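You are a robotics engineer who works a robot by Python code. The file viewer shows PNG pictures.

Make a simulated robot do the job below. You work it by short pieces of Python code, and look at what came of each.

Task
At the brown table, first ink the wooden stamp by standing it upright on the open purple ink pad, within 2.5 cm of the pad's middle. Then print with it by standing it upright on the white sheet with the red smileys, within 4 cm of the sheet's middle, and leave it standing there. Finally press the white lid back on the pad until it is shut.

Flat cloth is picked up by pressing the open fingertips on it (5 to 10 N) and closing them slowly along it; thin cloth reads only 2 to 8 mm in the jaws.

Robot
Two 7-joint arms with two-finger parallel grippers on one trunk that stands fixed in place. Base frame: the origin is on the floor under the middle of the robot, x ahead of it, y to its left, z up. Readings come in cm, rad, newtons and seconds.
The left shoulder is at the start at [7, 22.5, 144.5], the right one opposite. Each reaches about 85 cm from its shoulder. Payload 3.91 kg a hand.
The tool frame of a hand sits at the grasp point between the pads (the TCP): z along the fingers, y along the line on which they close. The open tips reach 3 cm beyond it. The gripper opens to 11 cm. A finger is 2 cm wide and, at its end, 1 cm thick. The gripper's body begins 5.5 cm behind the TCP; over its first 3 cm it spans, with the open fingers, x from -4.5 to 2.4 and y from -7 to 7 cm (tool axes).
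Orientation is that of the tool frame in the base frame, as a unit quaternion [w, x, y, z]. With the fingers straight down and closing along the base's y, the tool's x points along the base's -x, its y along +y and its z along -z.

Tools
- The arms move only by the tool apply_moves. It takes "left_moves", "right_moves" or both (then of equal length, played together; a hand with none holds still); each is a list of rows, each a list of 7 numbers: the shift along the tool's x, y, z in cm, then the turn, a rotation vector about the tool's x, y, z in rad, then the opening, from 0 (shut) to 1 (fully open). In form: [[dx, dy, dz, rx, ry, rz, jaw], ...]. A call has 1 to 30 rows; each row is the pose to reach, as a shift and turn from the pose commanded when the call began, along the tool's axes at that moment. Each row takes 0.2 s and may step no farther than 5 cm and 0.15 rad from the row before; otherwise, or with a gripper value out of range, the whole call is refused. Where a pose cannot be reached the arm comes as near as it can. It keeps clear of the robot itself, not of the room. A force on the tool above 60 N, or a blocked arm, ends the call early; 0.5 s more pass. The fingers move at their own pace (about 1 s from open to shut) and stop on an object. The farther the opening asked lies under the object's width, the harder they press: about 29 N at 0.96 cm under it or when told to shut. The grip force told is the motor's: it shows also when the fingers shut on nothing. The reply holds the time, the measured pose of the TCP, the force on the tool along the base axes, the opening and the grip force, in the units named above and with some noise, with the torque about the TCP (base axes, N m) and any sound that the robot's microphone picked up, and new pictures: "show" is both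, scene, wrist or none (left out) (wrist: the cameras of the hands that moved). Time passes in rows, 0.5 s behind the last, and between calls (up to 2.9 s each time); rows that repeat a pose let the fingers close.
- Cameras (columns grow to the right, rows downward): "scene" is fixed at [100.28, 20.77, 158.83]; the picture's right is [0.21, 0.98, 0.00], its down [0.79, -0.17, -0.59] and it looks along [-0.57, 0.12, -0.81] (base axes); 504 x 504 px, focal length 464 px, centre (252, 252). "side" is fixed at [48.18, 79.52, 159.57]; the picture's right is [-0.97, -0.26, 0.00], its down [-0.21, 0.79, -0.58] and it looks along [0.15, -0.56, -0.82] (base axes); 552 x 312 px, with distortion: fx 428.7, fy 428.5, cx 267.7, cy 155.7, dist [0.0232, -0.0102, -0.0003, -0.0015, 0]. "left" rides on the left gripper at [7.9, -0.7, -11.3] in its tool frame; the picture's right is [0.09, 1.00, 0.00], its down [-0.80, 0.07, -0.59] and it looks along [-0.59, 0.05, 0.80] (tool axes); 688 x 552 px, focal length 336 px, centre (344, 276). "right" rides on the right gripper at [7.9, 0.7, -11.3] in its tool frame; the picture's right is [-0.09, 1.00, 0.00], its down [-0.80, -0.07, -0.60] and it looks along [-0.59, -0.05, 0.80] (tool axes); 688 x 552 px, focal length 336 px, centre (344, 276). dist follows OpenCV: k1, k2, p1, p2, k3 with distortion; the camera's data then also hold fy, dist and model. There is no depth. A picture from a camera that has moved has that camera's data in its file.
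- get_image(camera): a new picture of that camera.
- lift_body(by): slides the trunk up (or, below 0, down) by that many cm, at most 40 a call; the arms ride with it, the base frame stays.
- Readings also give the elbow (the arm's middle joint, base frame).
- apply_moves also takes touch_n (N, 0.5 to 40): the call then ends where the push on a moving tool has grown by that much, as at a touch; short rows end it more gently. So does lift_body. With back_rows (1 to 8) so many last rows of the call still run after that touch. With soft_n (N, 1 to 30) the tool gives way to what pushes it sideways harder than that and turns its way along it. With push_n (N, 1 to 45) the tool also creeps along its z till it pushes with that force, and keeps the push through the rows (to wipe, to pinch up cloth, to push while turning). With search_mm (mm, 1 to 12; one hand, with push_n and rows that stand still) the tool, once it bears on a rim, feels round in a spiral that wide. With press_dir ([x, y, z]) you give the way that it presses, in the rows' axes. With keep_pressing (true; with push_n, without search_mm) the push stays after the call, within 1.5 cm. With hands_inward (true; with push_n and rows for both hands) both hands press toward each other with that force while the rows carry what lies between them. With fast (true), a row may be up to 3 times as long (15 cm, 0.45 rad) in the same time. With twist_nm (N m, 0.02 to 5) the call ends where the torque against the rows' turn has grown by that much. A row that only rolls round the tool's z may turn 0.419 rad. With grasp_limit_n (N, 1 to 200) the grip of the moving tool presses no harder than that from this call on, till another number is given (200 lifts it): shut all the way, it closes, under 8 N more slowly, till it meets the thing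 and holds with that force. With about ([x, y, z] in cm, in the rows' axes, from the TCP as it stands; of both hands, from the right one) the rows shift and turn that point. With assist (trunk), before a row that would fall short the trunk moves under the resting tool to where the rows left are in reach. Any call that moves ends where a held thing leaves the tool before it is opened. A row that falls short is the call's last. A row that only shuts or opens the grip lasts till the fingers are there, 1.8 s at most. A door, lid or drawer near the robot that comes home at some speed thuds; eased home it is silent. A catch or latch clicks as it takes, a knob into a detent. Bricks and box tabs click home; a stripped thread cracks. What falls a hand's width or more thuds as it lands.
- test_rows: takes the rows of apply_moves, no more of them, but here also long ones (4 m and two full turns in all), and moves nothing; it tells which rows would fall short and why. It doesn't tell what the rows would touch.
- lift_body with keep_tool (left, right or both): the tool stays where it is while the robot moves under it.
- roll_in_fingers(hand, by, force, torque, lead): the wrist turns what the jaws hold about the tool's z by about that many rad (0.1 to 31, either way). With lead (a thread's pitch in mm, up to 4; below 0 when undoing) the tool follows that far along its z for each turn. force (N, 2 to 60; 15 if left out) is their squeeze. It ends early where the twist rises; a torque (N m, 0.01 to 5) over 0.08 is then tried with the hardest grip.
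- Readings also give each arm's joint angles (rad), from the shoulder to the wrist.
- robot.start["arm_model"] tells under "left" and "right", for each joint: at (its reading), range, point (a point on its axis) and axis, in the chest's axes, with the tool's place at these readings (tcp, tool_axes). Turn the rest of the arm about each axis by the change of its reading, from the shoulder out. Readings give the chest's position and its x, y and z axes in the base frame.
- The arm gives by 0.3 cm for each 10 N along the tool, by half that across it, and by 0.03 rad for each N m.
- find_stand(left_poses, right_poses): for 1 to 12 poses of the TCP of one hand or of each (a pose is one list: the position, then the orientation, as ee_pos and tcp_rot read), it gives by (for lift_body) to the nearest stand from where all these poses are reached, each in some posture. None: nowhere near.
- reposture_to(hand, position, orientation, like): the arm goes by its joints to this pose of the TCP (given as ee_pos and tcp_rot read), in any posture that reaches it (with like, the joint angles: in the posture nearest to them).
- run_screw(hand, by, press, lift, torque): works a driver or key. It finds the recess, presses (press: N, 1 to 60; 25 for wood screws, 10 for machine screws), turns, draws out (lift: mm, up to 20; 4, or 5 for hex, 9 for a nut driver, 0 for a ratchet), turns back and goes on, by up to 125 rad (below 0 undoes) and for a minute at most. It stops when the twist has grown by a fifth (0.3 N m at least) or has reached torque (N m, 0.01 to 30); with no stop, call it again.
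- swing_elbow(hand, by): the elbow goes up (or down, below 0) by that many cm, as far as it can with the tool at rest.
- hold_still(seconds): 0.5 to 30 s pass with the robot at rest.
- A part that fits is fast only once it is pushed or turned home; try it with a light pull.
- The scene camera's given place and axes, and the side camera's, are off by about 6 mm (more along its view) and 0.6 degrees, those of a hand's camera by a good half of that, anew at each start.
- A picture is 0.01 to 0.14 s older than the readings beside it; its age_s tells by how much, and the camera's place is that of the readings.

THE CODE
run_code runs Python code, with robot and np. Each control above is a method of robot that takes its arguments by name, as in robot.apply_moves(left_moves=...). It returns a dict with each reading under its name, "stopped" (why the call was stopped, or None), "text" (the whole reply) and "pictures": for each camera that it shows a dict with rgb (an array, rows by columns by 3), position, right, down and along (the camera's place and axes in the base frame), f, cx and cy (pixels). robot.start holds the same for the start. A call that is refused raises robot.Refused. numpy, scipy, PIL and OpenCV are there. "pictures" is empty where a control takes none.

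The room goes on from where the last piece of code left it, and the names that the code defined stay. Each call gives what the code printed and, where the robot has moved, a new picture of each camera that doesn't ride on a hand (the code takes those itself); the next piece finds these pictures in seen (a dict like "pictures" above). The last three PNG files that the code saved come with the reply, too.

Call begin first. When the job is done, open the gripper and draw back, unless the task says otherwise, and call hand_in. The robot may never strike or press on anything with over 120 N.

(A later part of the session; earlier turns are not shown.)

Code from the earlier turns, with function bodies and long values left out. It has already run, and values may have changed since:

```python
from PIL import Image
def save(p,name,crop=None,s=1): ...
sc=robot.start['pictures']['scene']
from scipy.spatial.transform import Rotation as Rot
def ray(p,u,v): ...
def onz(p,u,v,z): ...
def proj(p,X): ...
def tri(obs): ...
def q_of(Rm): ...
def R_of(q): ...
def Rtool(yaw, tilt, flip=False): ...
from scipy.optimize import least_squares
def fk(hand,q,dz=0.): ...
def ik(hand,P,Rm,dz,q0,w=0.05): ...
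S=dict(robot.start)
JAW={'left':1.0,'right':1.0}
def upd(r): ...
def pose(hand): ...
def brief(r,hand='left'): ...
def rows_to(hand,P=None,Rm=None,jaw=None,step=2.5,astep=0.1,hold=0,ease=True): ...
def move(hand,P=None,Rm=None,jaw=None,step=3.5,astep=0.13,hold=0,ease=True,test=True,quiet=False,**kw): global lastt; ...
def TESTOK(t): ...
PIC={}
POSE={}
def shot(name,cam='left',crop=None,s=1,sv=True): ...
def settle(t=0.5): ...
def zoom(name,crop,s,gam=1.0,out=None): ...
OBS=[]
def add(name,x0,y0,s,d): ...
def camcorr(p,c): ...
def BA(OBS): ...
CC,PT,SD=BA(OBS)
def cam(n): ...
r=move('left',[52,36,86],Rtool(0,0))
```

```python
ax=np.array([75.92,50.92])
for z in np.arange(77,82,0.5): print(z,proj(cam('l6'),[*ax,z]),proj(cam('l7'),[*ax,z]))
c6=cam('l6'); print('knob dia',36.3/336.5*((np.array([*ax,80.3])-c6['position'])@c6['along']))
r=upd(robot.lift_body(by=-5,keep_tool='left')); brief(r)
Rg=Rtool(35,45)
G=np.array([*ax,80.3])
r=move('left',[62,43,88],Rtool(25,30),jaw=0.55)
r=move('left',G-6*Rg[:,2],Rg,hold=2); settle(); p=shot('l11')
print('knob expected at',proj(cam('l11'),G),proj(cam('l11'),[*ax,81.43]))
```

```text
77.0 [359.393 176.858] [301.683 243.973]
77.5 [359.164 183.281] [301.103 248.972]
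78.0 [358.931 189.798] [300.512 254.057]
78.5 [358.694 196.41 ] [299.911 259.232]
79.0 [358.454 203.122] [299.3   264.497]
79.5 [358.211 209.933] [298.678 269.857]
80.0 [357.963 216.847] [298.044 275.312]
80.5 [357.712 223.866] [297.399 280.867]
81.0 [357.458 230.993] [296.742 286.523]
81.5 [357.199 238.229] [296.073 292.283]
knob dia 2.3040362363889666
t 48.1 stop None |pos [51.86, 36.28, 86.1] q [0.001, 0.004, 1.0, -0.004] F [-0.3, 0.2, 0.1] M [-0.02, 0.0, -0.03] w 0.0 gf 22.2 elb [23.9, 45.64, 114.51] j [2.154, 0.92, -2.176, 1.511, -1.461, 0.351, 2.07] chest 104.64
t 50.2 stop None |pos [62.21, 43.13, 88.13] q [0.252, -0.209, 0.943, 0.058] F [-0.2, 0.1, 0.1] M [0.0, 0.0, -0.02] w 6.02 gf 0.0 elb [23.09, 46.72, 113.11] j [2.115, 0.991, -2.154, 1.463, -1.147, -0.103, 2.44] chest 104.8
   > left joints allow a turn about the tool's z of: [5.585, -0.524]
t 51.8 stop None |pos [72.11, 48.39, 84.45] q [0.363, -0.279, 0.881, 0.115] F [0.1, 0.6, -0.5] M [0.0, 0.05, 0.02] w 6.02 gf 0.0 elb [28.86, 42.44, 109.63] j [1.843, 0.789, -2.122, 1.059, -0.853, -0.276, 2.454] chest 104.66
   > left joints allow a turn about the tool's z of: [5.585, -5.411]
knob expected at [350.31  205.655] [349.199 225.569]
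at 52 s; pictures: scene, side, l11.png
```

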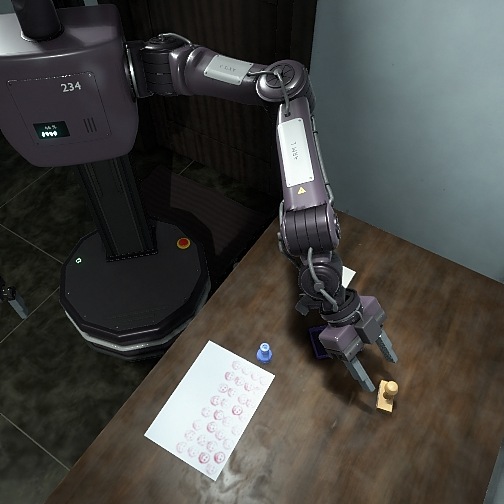

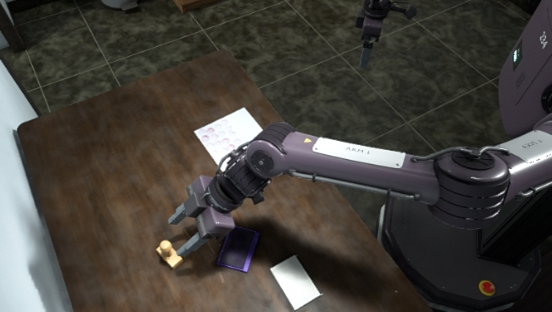

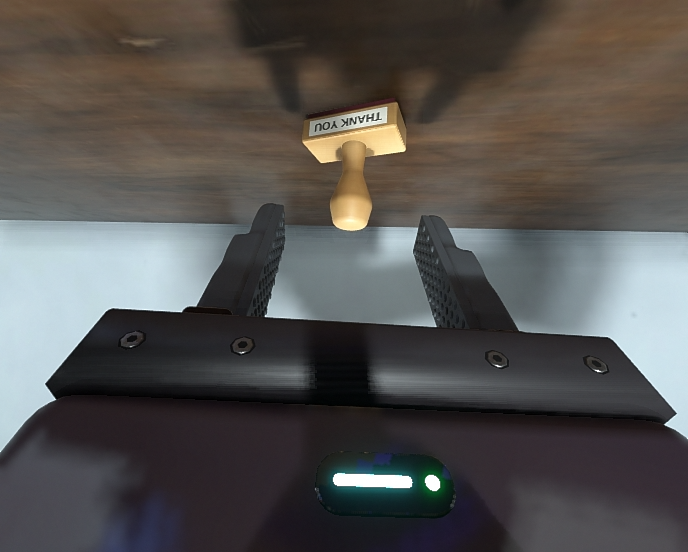

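```python
def goto(hand,P,Rm,tol=0.1,n=2,**kw):
    r=move(hand,P,Rm,quiet=True,**kw)
    if r is None or r['stopped']: 
        if r: brief(r,hand)
        return r
    for i in range(n):
        r=settle(); p,R_=pose(hand)
        if np.linalg.norm(p-P)<tol and np.linalg.norm(Rot.from_matrix(R_.T@Rm).as_rotvec())<0.006: break
        k2={k:v for k,v in kw.items() if k in('touch_n',)}
        r=move(hand,P,Rm,quiet=True,test=False,hold=1,**k2)
        if r['stopped']: break
    brief(r,hand); return r
GOFF=0.9
r=goto('left',G-GOFF*Rg[:,2],Rg,step=1.2,touch_n=4); p=shot('l12')
P,Rm=pose('left'); print('knob in tool',Rm.T@(G-P))
```

```text
t 58.0 stop None |pos [75.6, 50.68, 81.04] q [0.364, -0.277, 0.881, 0.119] F [0.7, 0.4, 0.3] M [-0.04, 0.03, 0.0] w 6.02 gf 0.0 elb [31.75, 39.19, 106.14] j [1.682, 0.648, -2.107, 0.733, -0.747, -0.159, 2.368] chest 104.66
   > left joints allow a turn about the tool's z of: [5.585, -5.411]
knob in tool [0.241 0.006 0.806]
at 58 s; pictures: scene, side, l12.png
```

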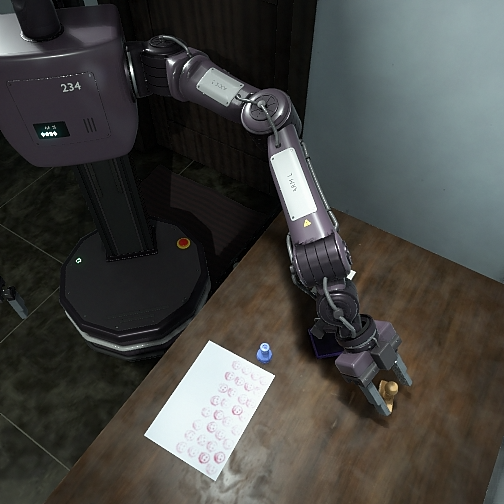

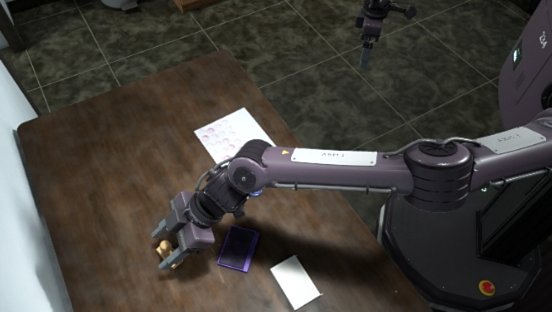

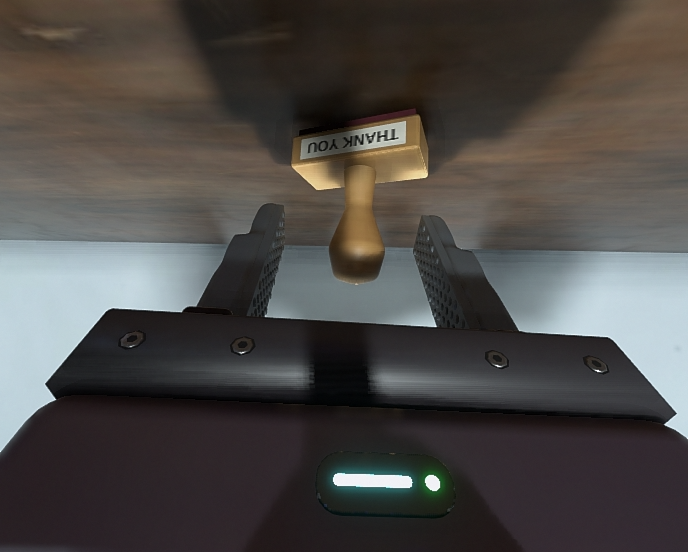

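```python
c=cam('l12'); print(proj(c,G))
for y in (-3.01,3.01):
    for x in (1,-1): print(x,y,proj(c,P+Rm@np.array([x,y,3.0])))
def grip(hand,jaw,n=6,**kw):
    j0=JAW[hand]
    rows=[[0,0,0,0,0,0,float(j0+(jaw-j0)*(i+1)/n)] for i in range(n)]+[[0,0,0,0,0,0,float(jaw)]]*2
    r=upd(robot.apply_moves(**{hand+'_moves':rows},**kw)); JAW[hand]=jaw; brief(r,hand); return r
```

```text
[355.039 253.292]
1 -3.01 [287.886 207.847]
-1 -3.01 [288.704 246.277]
1 3.01 [421.313 217.502]
-1 3.01 [412.518 254.57 ]
at 58 s; pictures: none, as the robot has not moved
```

```python
r=upd(robot.apply_moves(left_moves=[[0.1,0.13,0,0,0,0,0.55],[0.1,0.13,0,0,0,0,0.45],[0.1,0.13,0,0,0,0,0.35]])); JAW['left']=0.35; brief(r)
r=grip('left',0.0,n=8,grasp_limit_n=22)
Pg,Rgr=pose('left'); shot('l13')
r=move('left',Pg+[0,0,5],Rgr,step=1.0,hold=2); shot('l14')
```

```text
t 58.8 stop None |pos [75.34, 50.77, 80.81] q [0.366, -0.277, 0.881, 0.116] F [-0.5, 0.4, -0.6] M [0.02, 0.04, -0.02] w 3.84 gf 0.2 elb [31.86, 39.62, 106.26] j [1.684, 0.661, -2.105, 0.752, -0.738, -0.168, 2.372] chest 104.66
   > left joints allow a turn about the tool's z of: [5.585, -5.411]
t 61.4 stop None |pos [75.31, 50.73, 80.84] q [0.367, -0.277, 0.88, 0.117] F [0.5, 0.4, 0.5] M [-0.04, -0.03, 0.0] w 2.19 gf 19.9 elb [31.86, 39.62, 106.26] j [1.684, 0.661, -2.103, 0.752, -0.742, -0.169, 2.368] chest 104.66
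   > left joints allow a turn about the tool's z of: [5.585, -5.411]
t 63.5 stop None |pos [75.64, 50.8, 85.7] q [0.366, -0.276, 0.881, 0.117] F [0.1, 0.5, -0.2] M [-0.01, -0.01, -0.03] w 2.19 gf 20.0 elb [31.36, 39.78, 108.49] j [1.77, 0.668, -2.07, 0.756, -0.834, -0.161, 2.325] chest 104.66
   > left joints allow a turn about the tool's z of: [5.585, -5.411]
at 64 s; pictures: scene, side, l13.png, l14.png
```

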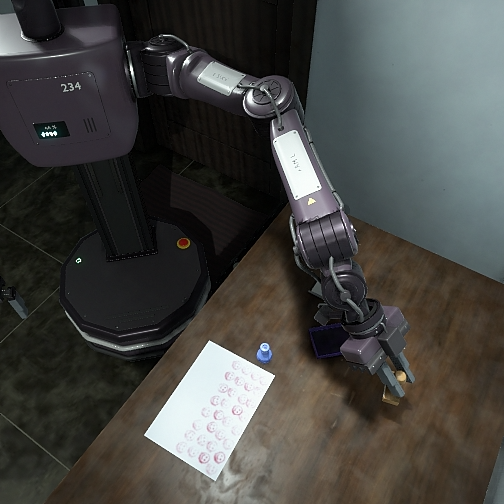

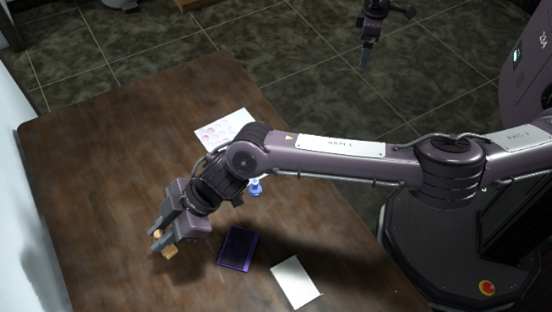

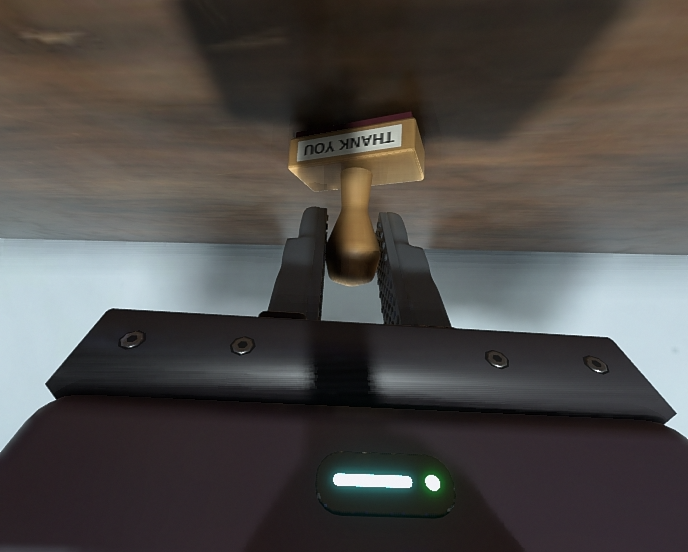

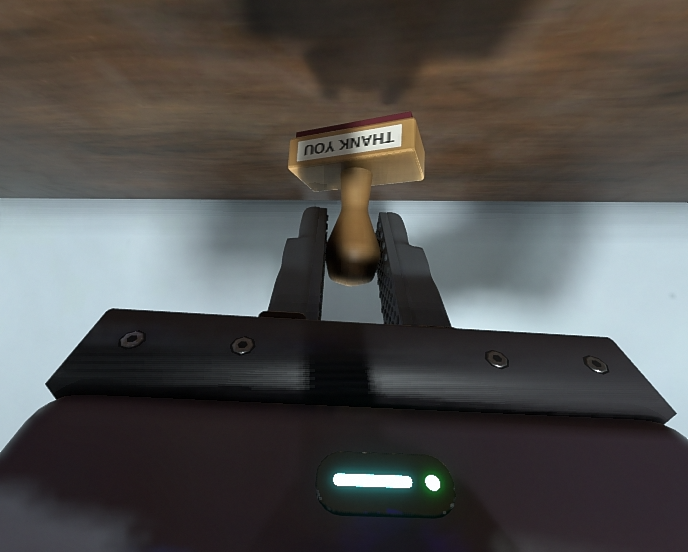

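```python
SB=Rgr.T@(np.array([75.92,50.92,75.0])-Pg); print(SB)
def Rz(d): return Rot.from_euler('z',d,degrees=True).as_matrix()
padC=(PT['pA']+PT['pB']+PT['pC']+PT['pD'])/4; print(padC)
Rp=Rz(-50)@Rgr
def tcp_for(base,Rm): return np.array(base)-Rm@SB
r=move('left',tcp_for([padC[0],padC[1],80.5],Rp),Rp,step=2.5,astep=0.08)
r=goto('left',tcp_for([padC[0],padC[1],78],Rp),Rp,step=1.0); shot('l15')
def overlay(name,polys,out=None,crop=None,s=3,gam=0.7,c=None):
    from PIL import ImageDraw
    c=c or (cam(name) if name in POSE else PIC[name])
    a=(np.asarray(PIC[name]['rgb'])/255.)**gam*255
    im=Image.fromarray(a.astype(np.uint8)); crop=crop or (0,0,im.width,im.height)
    im=im.crop(crop); im=im.resize((im.width*s,im.height*s),Image.BICUBIC); d=ImageDraw.Draw(im)
    for pts,col in polys:
        uv=(proj(c,np.array(pts))-crop[:2])*s
        d.line([tuple(x) for x in uv]+[tuple(uv[0])],fill=col,width=1)
    im.save(out or 'o_'+name+'.png')
padpoly=[PT[k] for k in('pA','pB','pC','pD')]
overlay('l15',[(padpoly,(0,255,0))],crop=(150,0,550,320))
```

```text
[ 3.724 -0.21   4.539]
[63.194 45.693 76.041]
t 67.9 stop None |pos [62.56, 45.85, 86.62] q [0.383, 0.119, 0.915, -0.051] F [-0.7, -1.2, -0.4] M [0.0, 0.02, -0.01] w 2.19 gf 19.9 elb [15.56, 51.0, 107.81] j [2.03, 1.335, -2.117, 1.503, -0.677, 0.159, 1.569] chest 104.73
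   > left joints allow a turn about the tool's z of: [4.538, -1.396]
t 71.5 stop None |pos [62.59, 46.2, 83.93] q [0.382, 0.121, 0.915, -0.048] F [0.7, -0.6, 0.0] M [-0.01, -0.01, 0.01] w 2.19 gf 20.2 elb [15.62, 50.93, 106.81] j [1.962, 1.33, -2.124, 1.491, -0.607, 0.148, 1.56] chest 104.73
   > left joints allow a turn about the tool's z of: [4.538, -1.396]
at 72 s; pictures: scene, side, l15.png, o_l15.png
```

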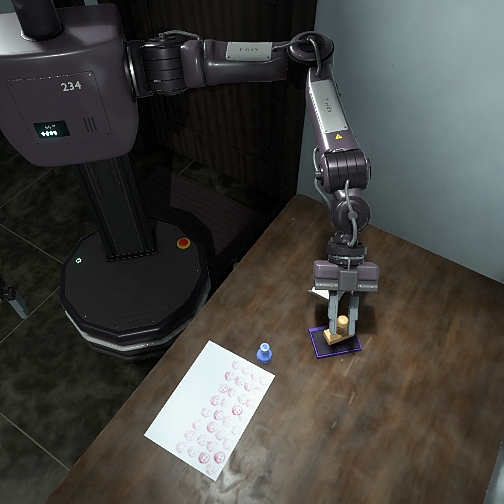

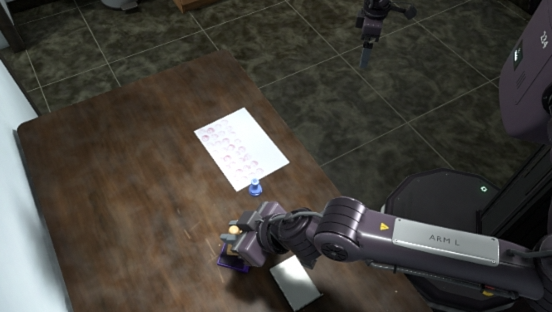

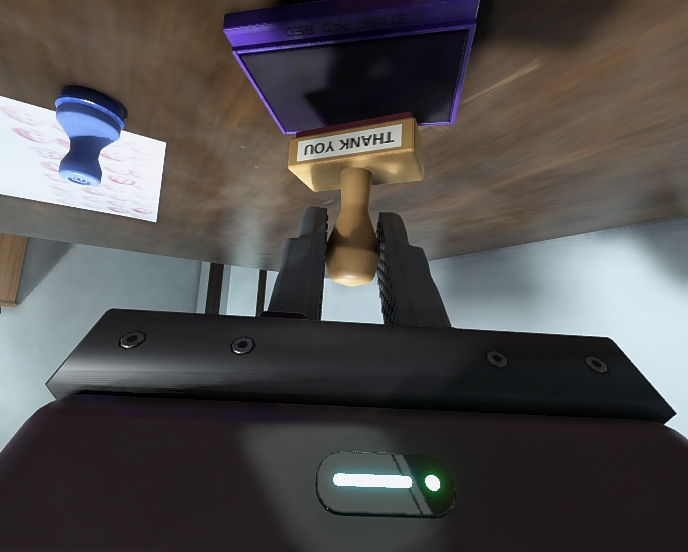

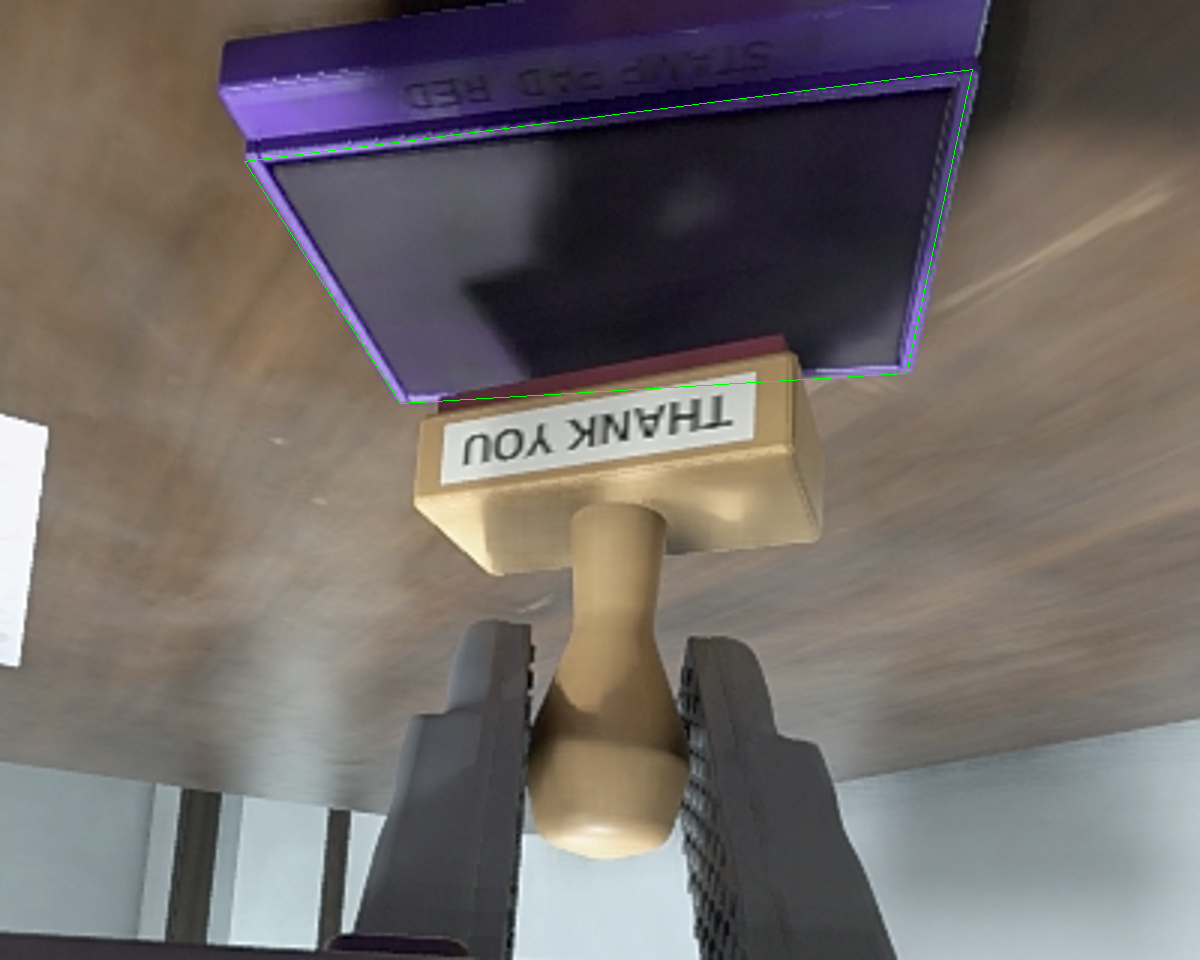

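```python
def rel(hand,dP,n,jaw=None,hold=0,quiet=False,**kw):
    p0,R0=pose(hand); d=R0.T@np.array(dP,float); jaw=JAW[hand] if jaw is None else jaw
    rows=[[float(x) for x in np.r_[d*(i+1)/n,0,0,0,jaw]] for i in range(n)]
    r=upd(robot.apply_moves(**{hand+'_moves':rows+[rows[-1]]*hold},**kw)); JAW[hand]=jaw
    if not quiet: brief(r,hand)
    return r
r=rel('left',[0,0,-2.8],20,touch_n=4)
r=settle(1.0); brief(r)
P,Rm=pose('left'); print('stamp base',P+Rm@SB); shot('l16')
```

```text
t 75.5 stop stopped in row 17 (left hand): the force on the tool changed by as much as was asked; the commanded pose now lies on the row's line, as far along as the tool got |pos [62.57, 46.1, 81.91] q [0.382, 0.12, 0.915, -0.048] F [-0.3, -0.1, 1.5] M [-0.05, -0.01, 0.01] w 2.19 gf 20.4 elb [15.64, 50.89, 106.8] j [1.906, 1.325, -2.124, 1.482, -0.552, 0.145, 1.56] chest 104.73
   > left joints allow a turn about the tool's z of: [4.712, -1.396]
   > stopped in row 17 (left hand): the force on the tool changed by as much as was asked; the commanded pose now lies on the row's line, as far along as the tool got
t 76.5 stop None |pos [62.57, 46.1, 81.91] q [0.383, 0.119, 0.915, -0.047] F [-0.4, -0.4, 1.8] M [-0.05, -0.01, -0.03] w 2.19 gf 20.2 elb [15.64, 50.89, 106.8] j [1.906, 1.325, -2.124, 1.482, -0.552, 0.145, 1.56] chest 104.73
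stamp base [63.12 45.77 76.07]
at 77 s; pictures: scene, side, l16.png
```

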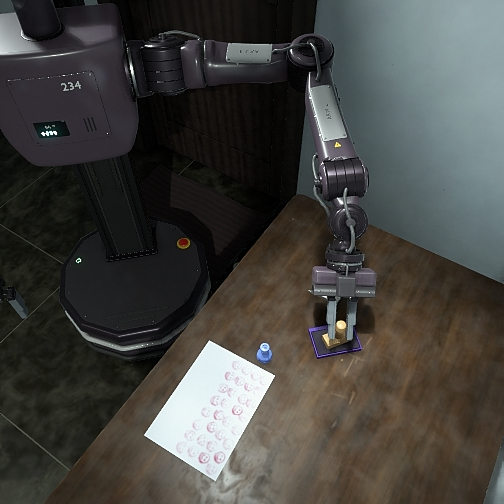

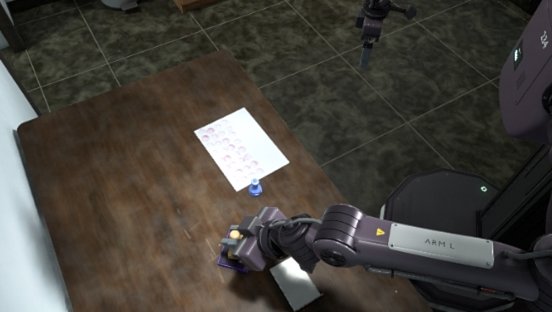

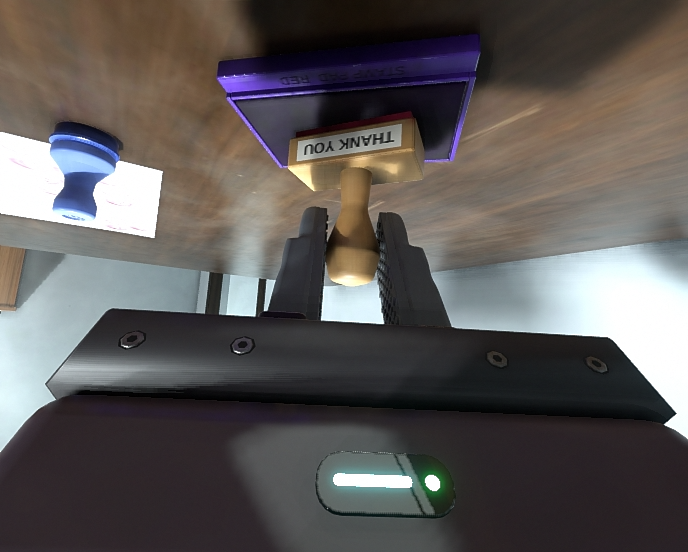

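```python
r=rel('left',[0,0,-0.12],3,hold=4)
r=rel('left',[0,0,0.08],2,hold=1)
Pk,Rk=pose('left')
r=grip('left',0.55,n=8)
r=rel('left',-6*Rk[:,2],10)
r=settle(2.5); shot('l17'); shot('s17','scene',crop=(260,270,420,400),s=5)
```

```text
t 78.0 stop None |pos [62.56, 46.1, 81.9] q [0.383, 0.12, 0.915, -0.047] F [-0.1, 0.7, 2.8] M [-0.06, -0.04, 0.01] w 2.19 gf 20.0 elb [15.64, 50.89, 106.8] j [1.904, 1.325, -2.124, 1.484, -0.548, 0.145, 1.56] chest 104.73
   > left joints allow a turn about the tool's z of: [4.712, -1.396]
t 78.7 stop None |pos [62.56, 46.1, 81.9] q [0.383, 0.12, 0.915, -0.047] F [0.0, 0.3, 2.9] M [-0.02, 0.0, 0.0] w 2.19 gf 19.8 elb [15.64, 50.89, 106.8] j [1.904, 1.325, -2.124, 1.484, -0.548, 0.145, 1.56] chest 104.73
   > left joints allow a turn about the tool's z of: [4.712, -1.396]
t 82.3 stop None |pos [62.6, 46.08, 81.75] q [0.381, 0.119, 0.916, -0.047] F [-0.8, 0.2, 0.1] M [-0.01, -0.02, 0.01] w 6.04 gf 0.0 elb [16.2, 51.22, 106.74] j [1.902, 1.321, -2.121, 1.48, -0.555, 0.145, 1.56] chest 104.73
   > left joints allow a turn about the tool's z of: [4.712, -1.396]
t 84.7 stop None |pos [58.58, 47.16, 86.13] q [0.381, 0.119, 0.916, -0.047] F [0.0, 0.5, 0.4] M [0.0, 0.02, 0.02] w 6.04 gf 0.0 elb [11.29, 52.3, 105.65] j [2.018, 1.485, -2.042, 1.609, -0.754, 0.12, 1.492] chest 104.73
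   > left joints allow a turn about the tool's z of: [4.538, -1.396]
at 87 s; pictures: scene, side, l17.png, s17.png
```

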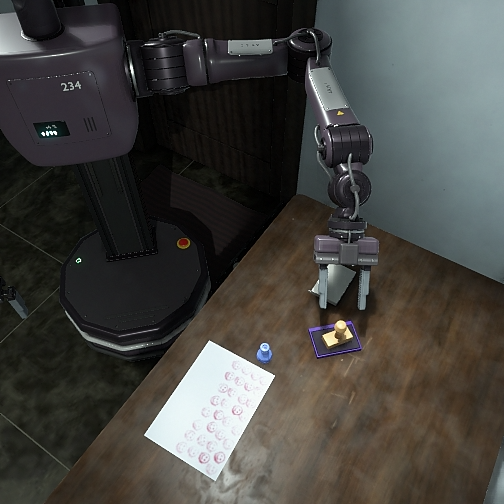

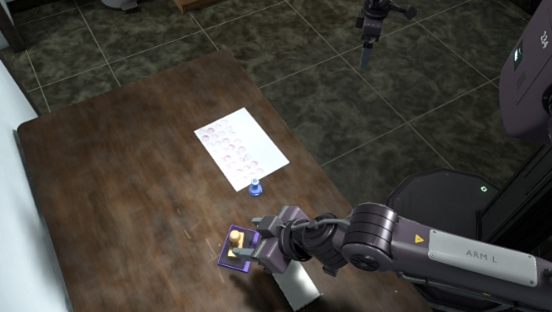

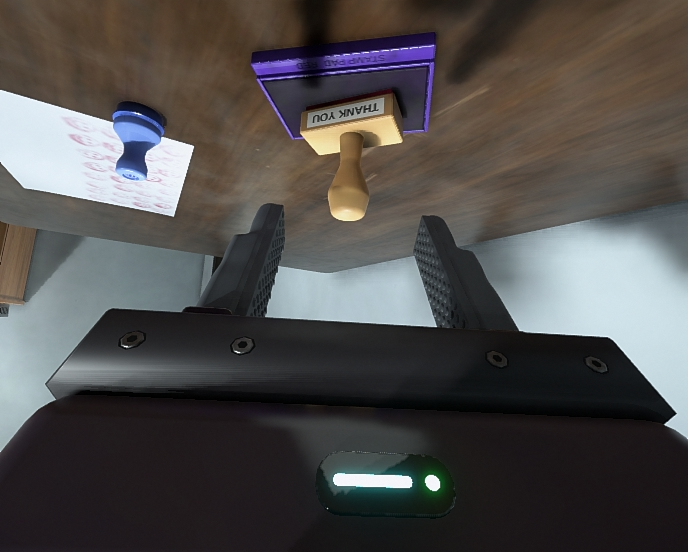

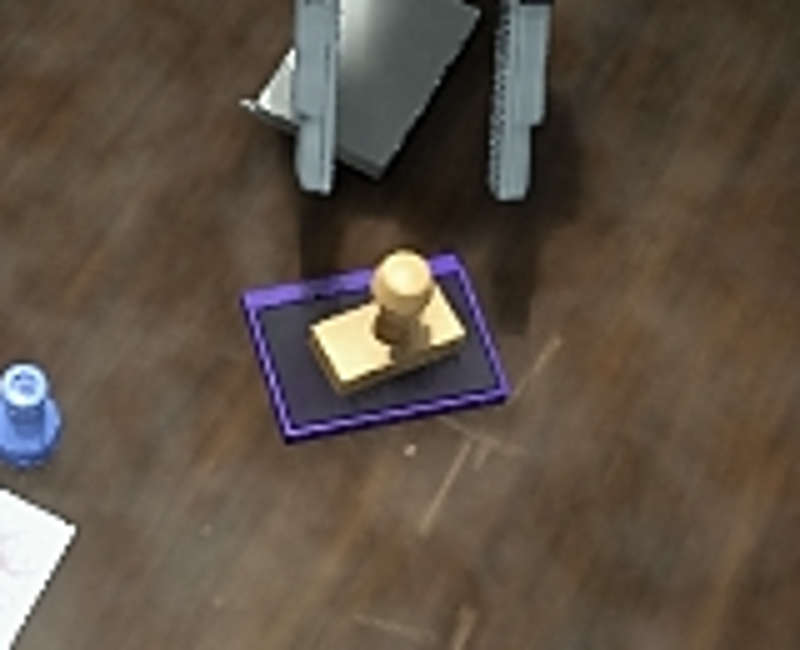

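```python
r=goto('left',Pk,Rk,step=1.2,touch_n=4)
shot('l18',sv=False)
r=grip('left',0.3,n=3)
r=grip('left',0.0,n=8,grasp_limit_n=22)
Pg2,Rg2=pose('left'); shot('l19')
r=rel('left',[0,0,9],14,hold=1); shot('l20')
```

```text
t 92.3 stop None |pos [62.45, 46.19, 81.93] q [0.383, 0.12, 0.915, -0.044] F [-0.6, 0.5, 0.1] M [-0.01, -0.01, -0.02] w 6.04 gf 0.1 elb [15.57, 51.13, 106.52] j [1.871, 1.333, -2.073, 1.485, -0.565, 0.134, 1.545] chest 104.73
   > left joints allow a turn about the tool's z of: [4.538, -1.396]
t 94.6 stop None |pos [62.44, 46.24, 81.95] q [0.38, 0.119, 0.916, -0.045] F [-1.1, 0.6, -0.2] M [0.03, 0.02, 0.01] w 3.34 gf 0.1 elb [15.57, 51.13, 106.52] j [1.869, 1.33, -2.07, 1.482, -0.574, 0.134, 1.546] chest 104.73
   > left joints allow a turn about the tool's z of: [4.538, -1.396]
t 96.9 stop None |pos [62.55, 46.13, 82.07] q [0.381, 0.121, 0.916, -0.042] F [0.7, -0.1, 1.0] M [0.05, -0.02, 0.0] w 2.19 gf 19.1 elb [15.57, 51.13, 106.52] j [1.871, 1.33, -2.07, 1.485, -0.578, 0.127, 1.545] chest 104.73
   > left joints allow a turn about the tool's z of: [4.538, -1.396]
t 100.1 stop None |pos [62.5, 46.15, 91.06] q [0.38, 0.121, 0.916, -0.042] F [-0.2, 0.0, 0.3] M [-0.01, 0.04, -0.01] w 2.19 gf 19.9 elb [15.01, 51.44, 108.3] j [2.093, 1.328, -2.035, 1.489, -0.831, 0.161, 1.553] chest 104.54
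   > left joints allow a turn about the tool's z of: [4.538, -1.396]
at 100 s; pictures: scene, side, l19.png, l20.png
```

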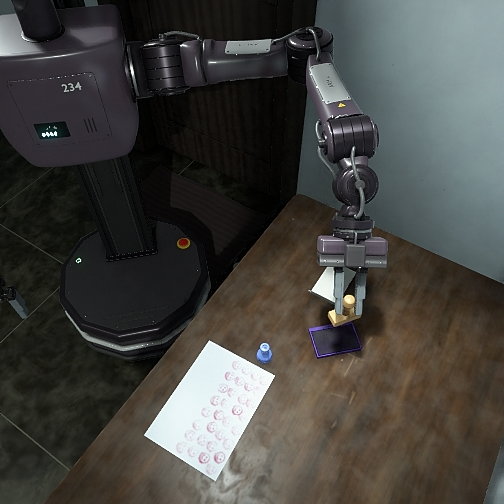

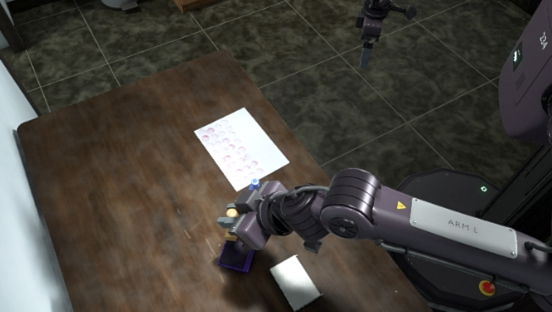

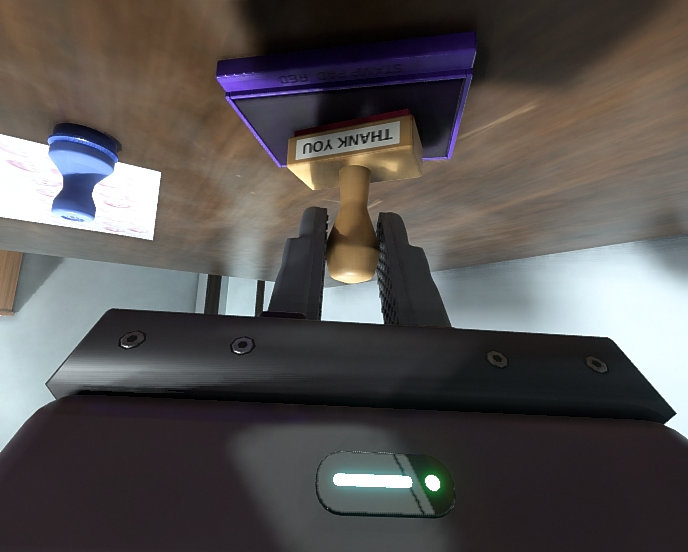

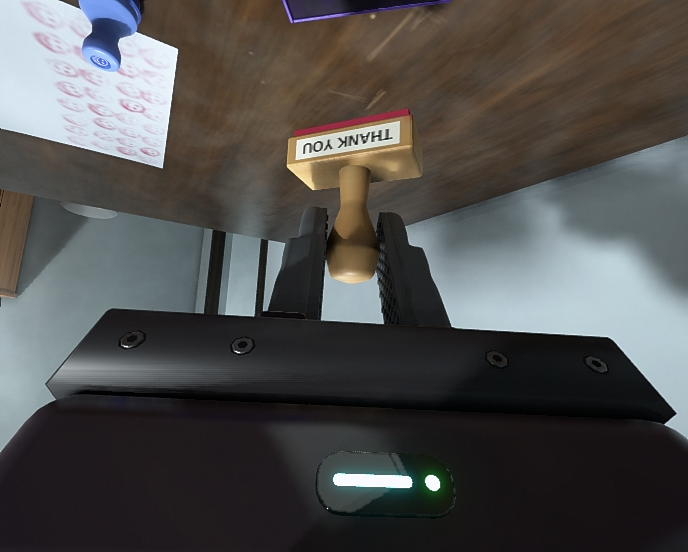

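```python
SB=Rg2.T@(np.array([63.12,45.77,76.07])-Pg2); print(SB)
print('far corners',onz(cam('l20'),164,168,75.05),onz(cam('l20'),178,49,75.05),onz(cam('l17'),23,188,75.05),onz(cam('l17'),174,216,75.05))
shC=np.array([70.5,19.9])
Rs=Rz(15)@Rg2
r=move('left',tcp_for([*shC,85],Rs),Rs,step=2.2,astep=0.08); settle(); shot('l21')
u=np.array([.754,-.657,0]);v=np.array([.657,.754,0]);C=np.array([*shC,75.05])
shpoly=[C+a*10.5*u+b*7.4*v for a,b in((1,1),(1,-1),(-1,-1),(-1,1))]
overlay('l21',[(shpoly,(0,255,0))],crop=(0,0,688,330),s=2,gam=1)
```

```text
[ 3.79  -0.295  4.691]
far corners [83.289 18.361 75.05 ] [67.411 32.371 75.05 ] [73.792  6.489 75.05 ] [83.794 17.979 75.05 ]
t 104.9 stop None |pos [69.82, 20.2, 91.09] q [0.382, 0.0, 0.924, 0.007] F [-0.3, -0.4, -0.7] M [0.03, -0.01, -0.03] w 2.19 gf 19.8 elb [30.03, 39.76, 112.69] j [1.939, 0.675, -1.922, 1.508, -0.937, -0.295, 2.365] chest 104.88
   > left joints allow a turn about the tool's z of: [5.585, -0.698]
at 105 s; pictures: scene, side, l21.png, o_l21.png
```

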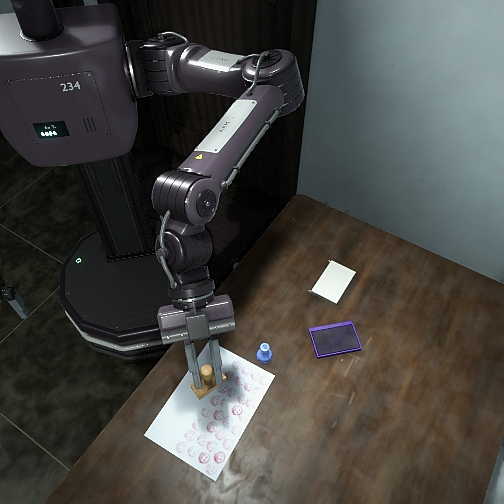

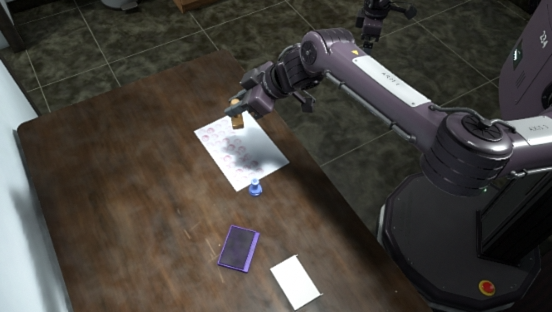

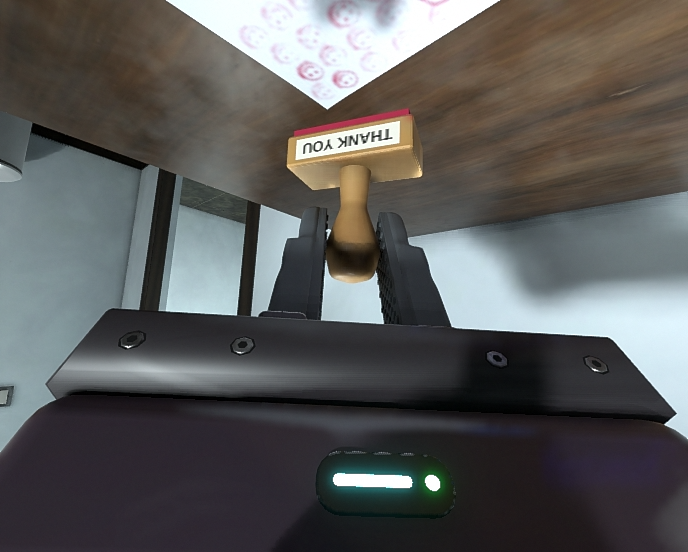

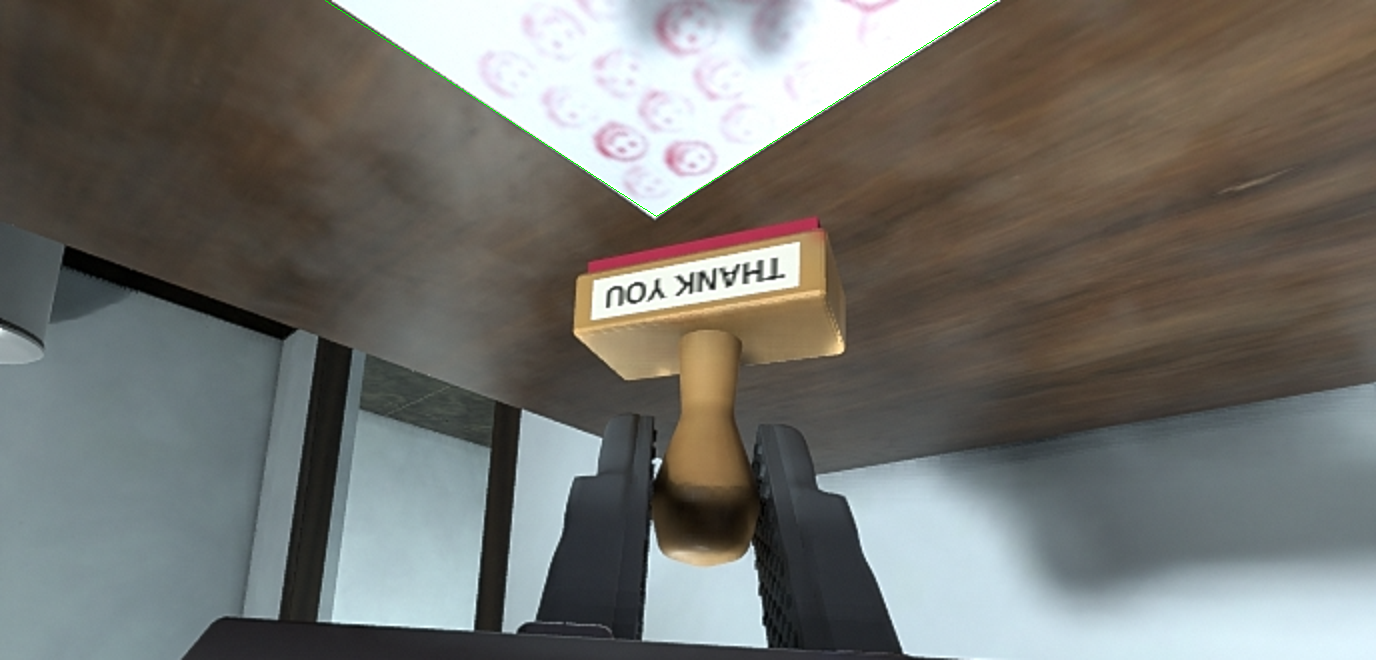

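```python
r=goto('left',tcp_for([*shC,76.5],Rs),Rs,step=1.5,n=1)
r=rel('left',[0,0,-2.2],18,touch_n=4)
r=settle(0.7); brief(r)
P,Rm=pose('left'); print('stamp base',P+Rm@SB); shot('l22')
```

```text
t 108.8 stop None |pos [69.92, 19.92, 82.53] q [0.382, -0.002, 0.924, 0.012] F [0.4, -0.4, 0.0] M [-0.01, 0.01, -0.05] w 2.19 gf 19.9 elb [31.42, 39.37, 109.68] j [1.808, 0.654, -2.007, 1.499, -0.773, -0.393, 2.354] chest 104.55
   > left joints allow a turn about the tool's z of: [5.585, -3.665]
t 112.5 stop stopped in row 16 (left hand): the force on the tool changed by as much as was asked; the commanded pose now lies on the row's line, as far along as the tool got |pos [70.09, 20.12, 80.96] q [0.384, -0.002, 0.923, 0.012] F [-0.1, -0.2, -0.2] M [-0.02, -0.03, -0.01] w 2.19 gf 20.0 elb [31.61, 39.38, 109.07] j [1.775, 0.651, -2.009, 1.485, -0.742, -0.41, 2.339] chest 104.54
   > left joints allow a turn about the tool's z of: [5.585, -3.665]
   > stopped in row 16 (left hand): the force on the tool changed by as much as was asked; the commanded pose now lies on the row's line, as far along as the tool got
t 113.2 stop None |pos [70.09, 20.13, 80.96] q [0.384, -0.002, 0.923, 0.012] F [-1.0, -1.1, 1.0] M [0.01, 0.0, 0.0] w 2.19 gf 19.3 elb [31.55, 39.45, 109.05] j [1.775, 0.651, -2.009, 1.485, -0.742, -0.41, 2.339] chest 104.55
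stamp base [70.748 19.967 74.96 ]
at 113 s; pictures: scene, side, l22.png
```

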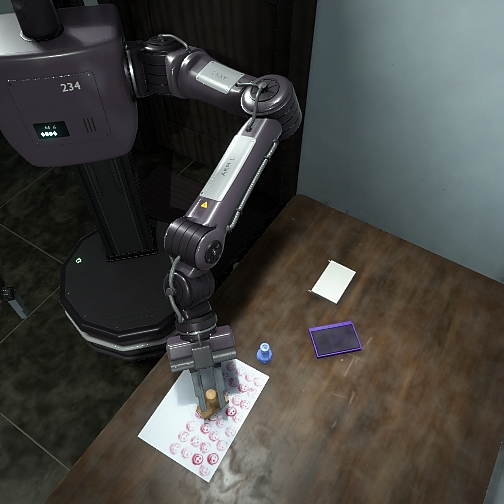

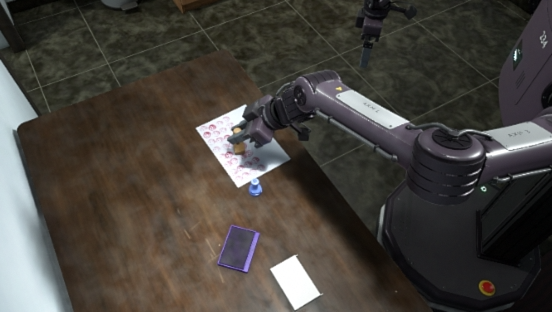

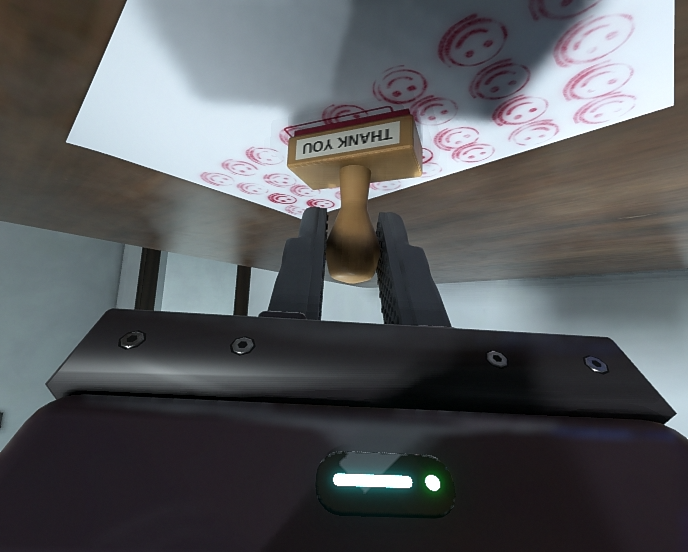

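```python
c=cam('l22'); print(onz(c,66,142,75.05),onz(c,674,104,75.05))
s1=seen['scene']
print([onz(s1,*uv,73) for uv in [(269,377),(208,482),(138,435)]]); print([onz(sc,*uv,73) for uv in [(274.7,375.5),(216,480),(145,435)]])
r=settle(2); brief(r); shot('l23',sv=False); shot('s23','scene',crop=(120,320,300,500),s=4)
zoom('l23',(250,70,460,210),5)
print(np.abs(PIC['l23']['rgb'].astype(float)-PIC['l22']['rgb']).mean())
```

```text
[73.074  6.334 75.05 ] [67.167 31.176 75.05 ]
[array([68.873, 30.672, 73.   ]), array([84.534, 16.517, 73.   ]), array([74.472,  5.493, 73.   ])]
[array([68.808, 31.807, 73.   ]), array([84.507, 17.881, 73.   ]), array([74.727,  6.71 , 73.   ])]
t 115.2 stop None |pos [70.09, 20.14, 80.96] q [0.384, -0.002, 0.923, 0.012] F [0.0, 0.5, 0.2] M [0.0, 0.03, 0.02] w 2.19 gf 20.1 elb [31.55, 39.45, 109.05] j [1.775, 0.651, -2.009, 1.485, -0.742, -0.41, 2.339] chest 104.55
6.434806306875632
at 115 s; pictures: scene, side, s23.png, z_l23.png
```

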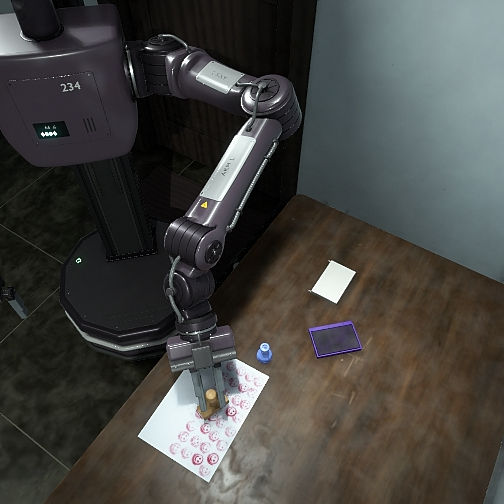

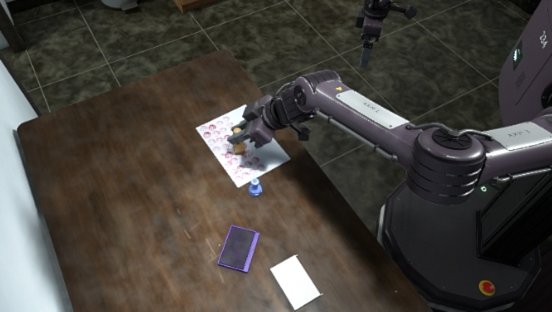

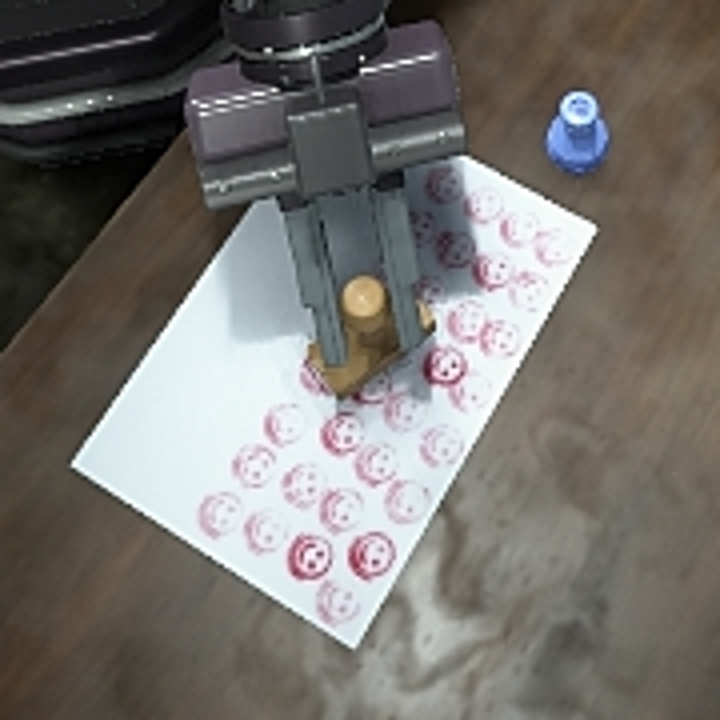

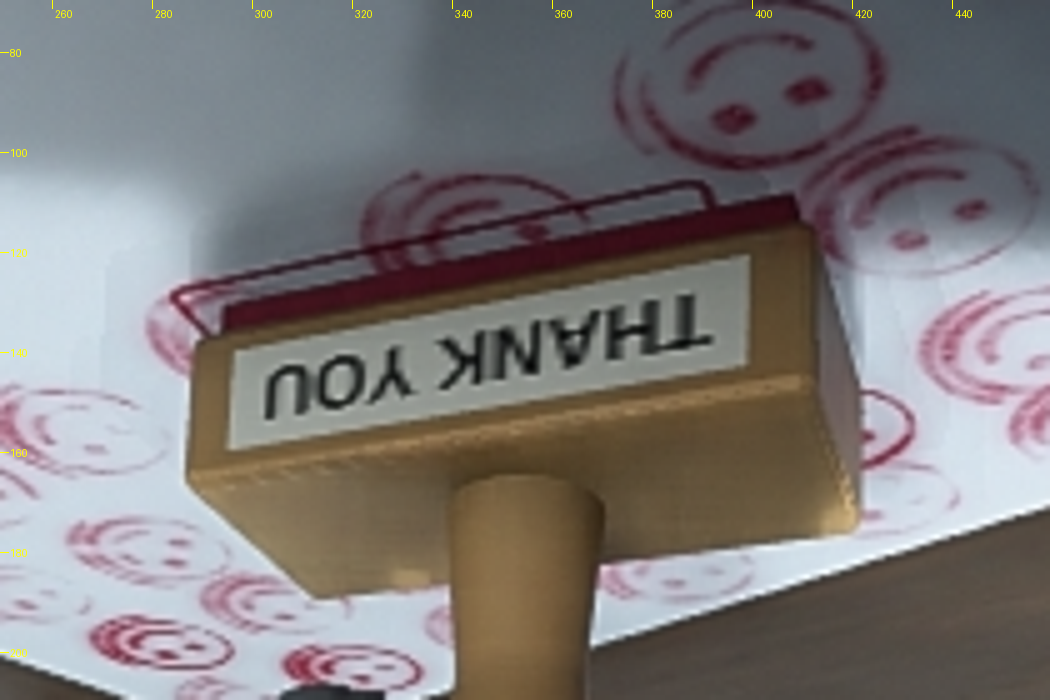

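```python
Pk,Rk=pose('left')
r=grip('left',0.6,n=10)
shot('l24',sv=False)
r=rel('left',-7*Rk[:,2]+np.array([0,0,2]),12)
r=settle(1.5); shot('l25'); shot('s25','scene',crop=(120,320,300,500),s=4)
```

```text
t 118.3 stop None |pos [70.06, 20.13, 80.95] q [0.383, 0.0, 0.924, 0.011] F [-0.1, -0.3, 0.3] M [0.0, -0.01, 0.0] w 6.58 gf 0.1 elb [31.36, 39.39, 108.69] j [1.772, 0.653, -2.005, 1.482, -0.74, -0.407, 2.332] chest 104.55
   > left joints allow a turn about the tool's z of: [5.585, -3.665]
t 121.2 stop None |pos [65.03, 19.75, 87.87] q [0.383, 0.0, 0.924, 0.011] F [0.2, -0.1, -0.2] M [-0.01, -0.02, -0.03] w 6.58 gf 0.0 elb [28.38, 42.05, 112.15] j [1.915, 0.771, -1.93, 1.728, -0.953, -0.424, 2.452] chest 104.74
   > left joints allow a turn about the tool's z of: [5.76, -0.698]
at 123 s; pictures: scene, side, l25.png, s25.png
```

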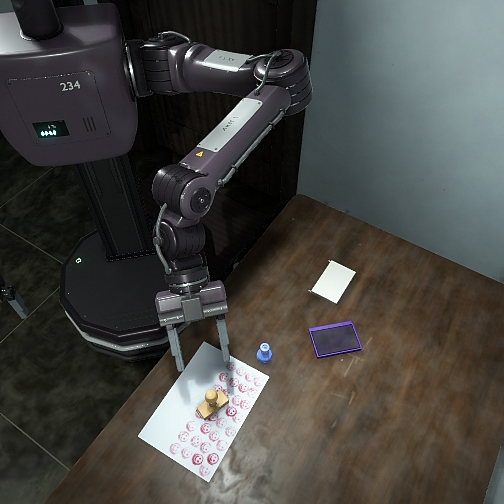

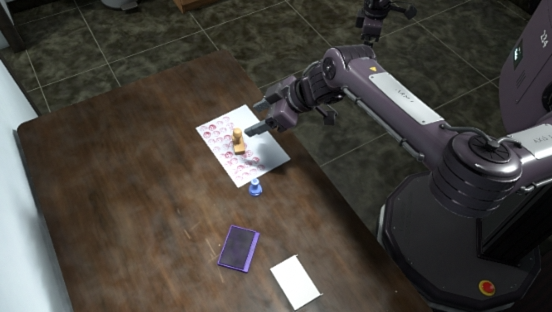

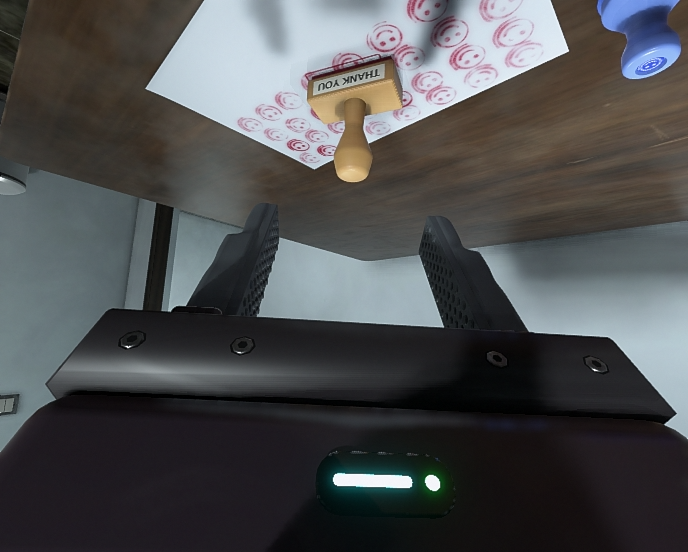

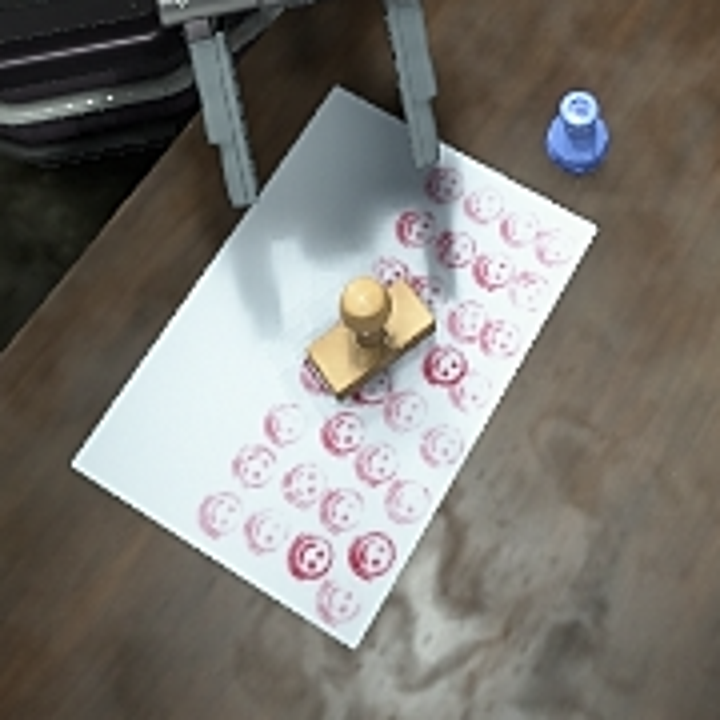

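```python
r=rel('left',[-2,0,5],6,quiet=True)
lidC=(PT['lA']+PT['lB']+PT['lC']+PT['lD'])/4; print(lidC)
r=move('left',[54,47,91],Rtool(30,30),jaw=1.0,step=3)
r=move('left',[49,49,83],Rtool(45,35),step=2.5,hold=1); settle(); shot('l26')
lidpoly=[PT[k] for k in('lA','lB','lC','lD')]
overlay('l26',[(lidpoly,(255,0,0))],crop=(170,0,550,260),s=3,gam=0.6)
```

```text
[49.877 49.717 76.046]
t 128.3 stop None |pos [53.93, 46.75, 90.97] q [0.249, -0.249, 0.934, 0.067] F [-0.3, 0.1, 0.5] M [-0.03, 0.04, 0.01] w 10.95 gf 0.1 elb [15.98, 50.77, 109.98] j [2.149, 1.285, -1.944, 1.698, -1.405, -0.234, 2.45] chest 104.81
   > left joints allow a turn about the tool's z of: [5.411, -0.524]
t 129.9 stop None |pos [49.09, 49.01, 82.94] q [0.278, -0.366, 0.881, 0.118] F [-0.1, -0.7, -1.2] M [0.02, 0.01, -0.01] w 10.95 gf 0.0 elb [12.96, 51.8, 106.54] j [2.007, 1.429, -2.004, 1.888, -1.333, -0.52, 2.756] chest 104.81
   > left joints allow a turn about the tool's z of: [5.76, -0.175]
at 130 s; pictures: scene, side, l26.png, o_l26.png
```

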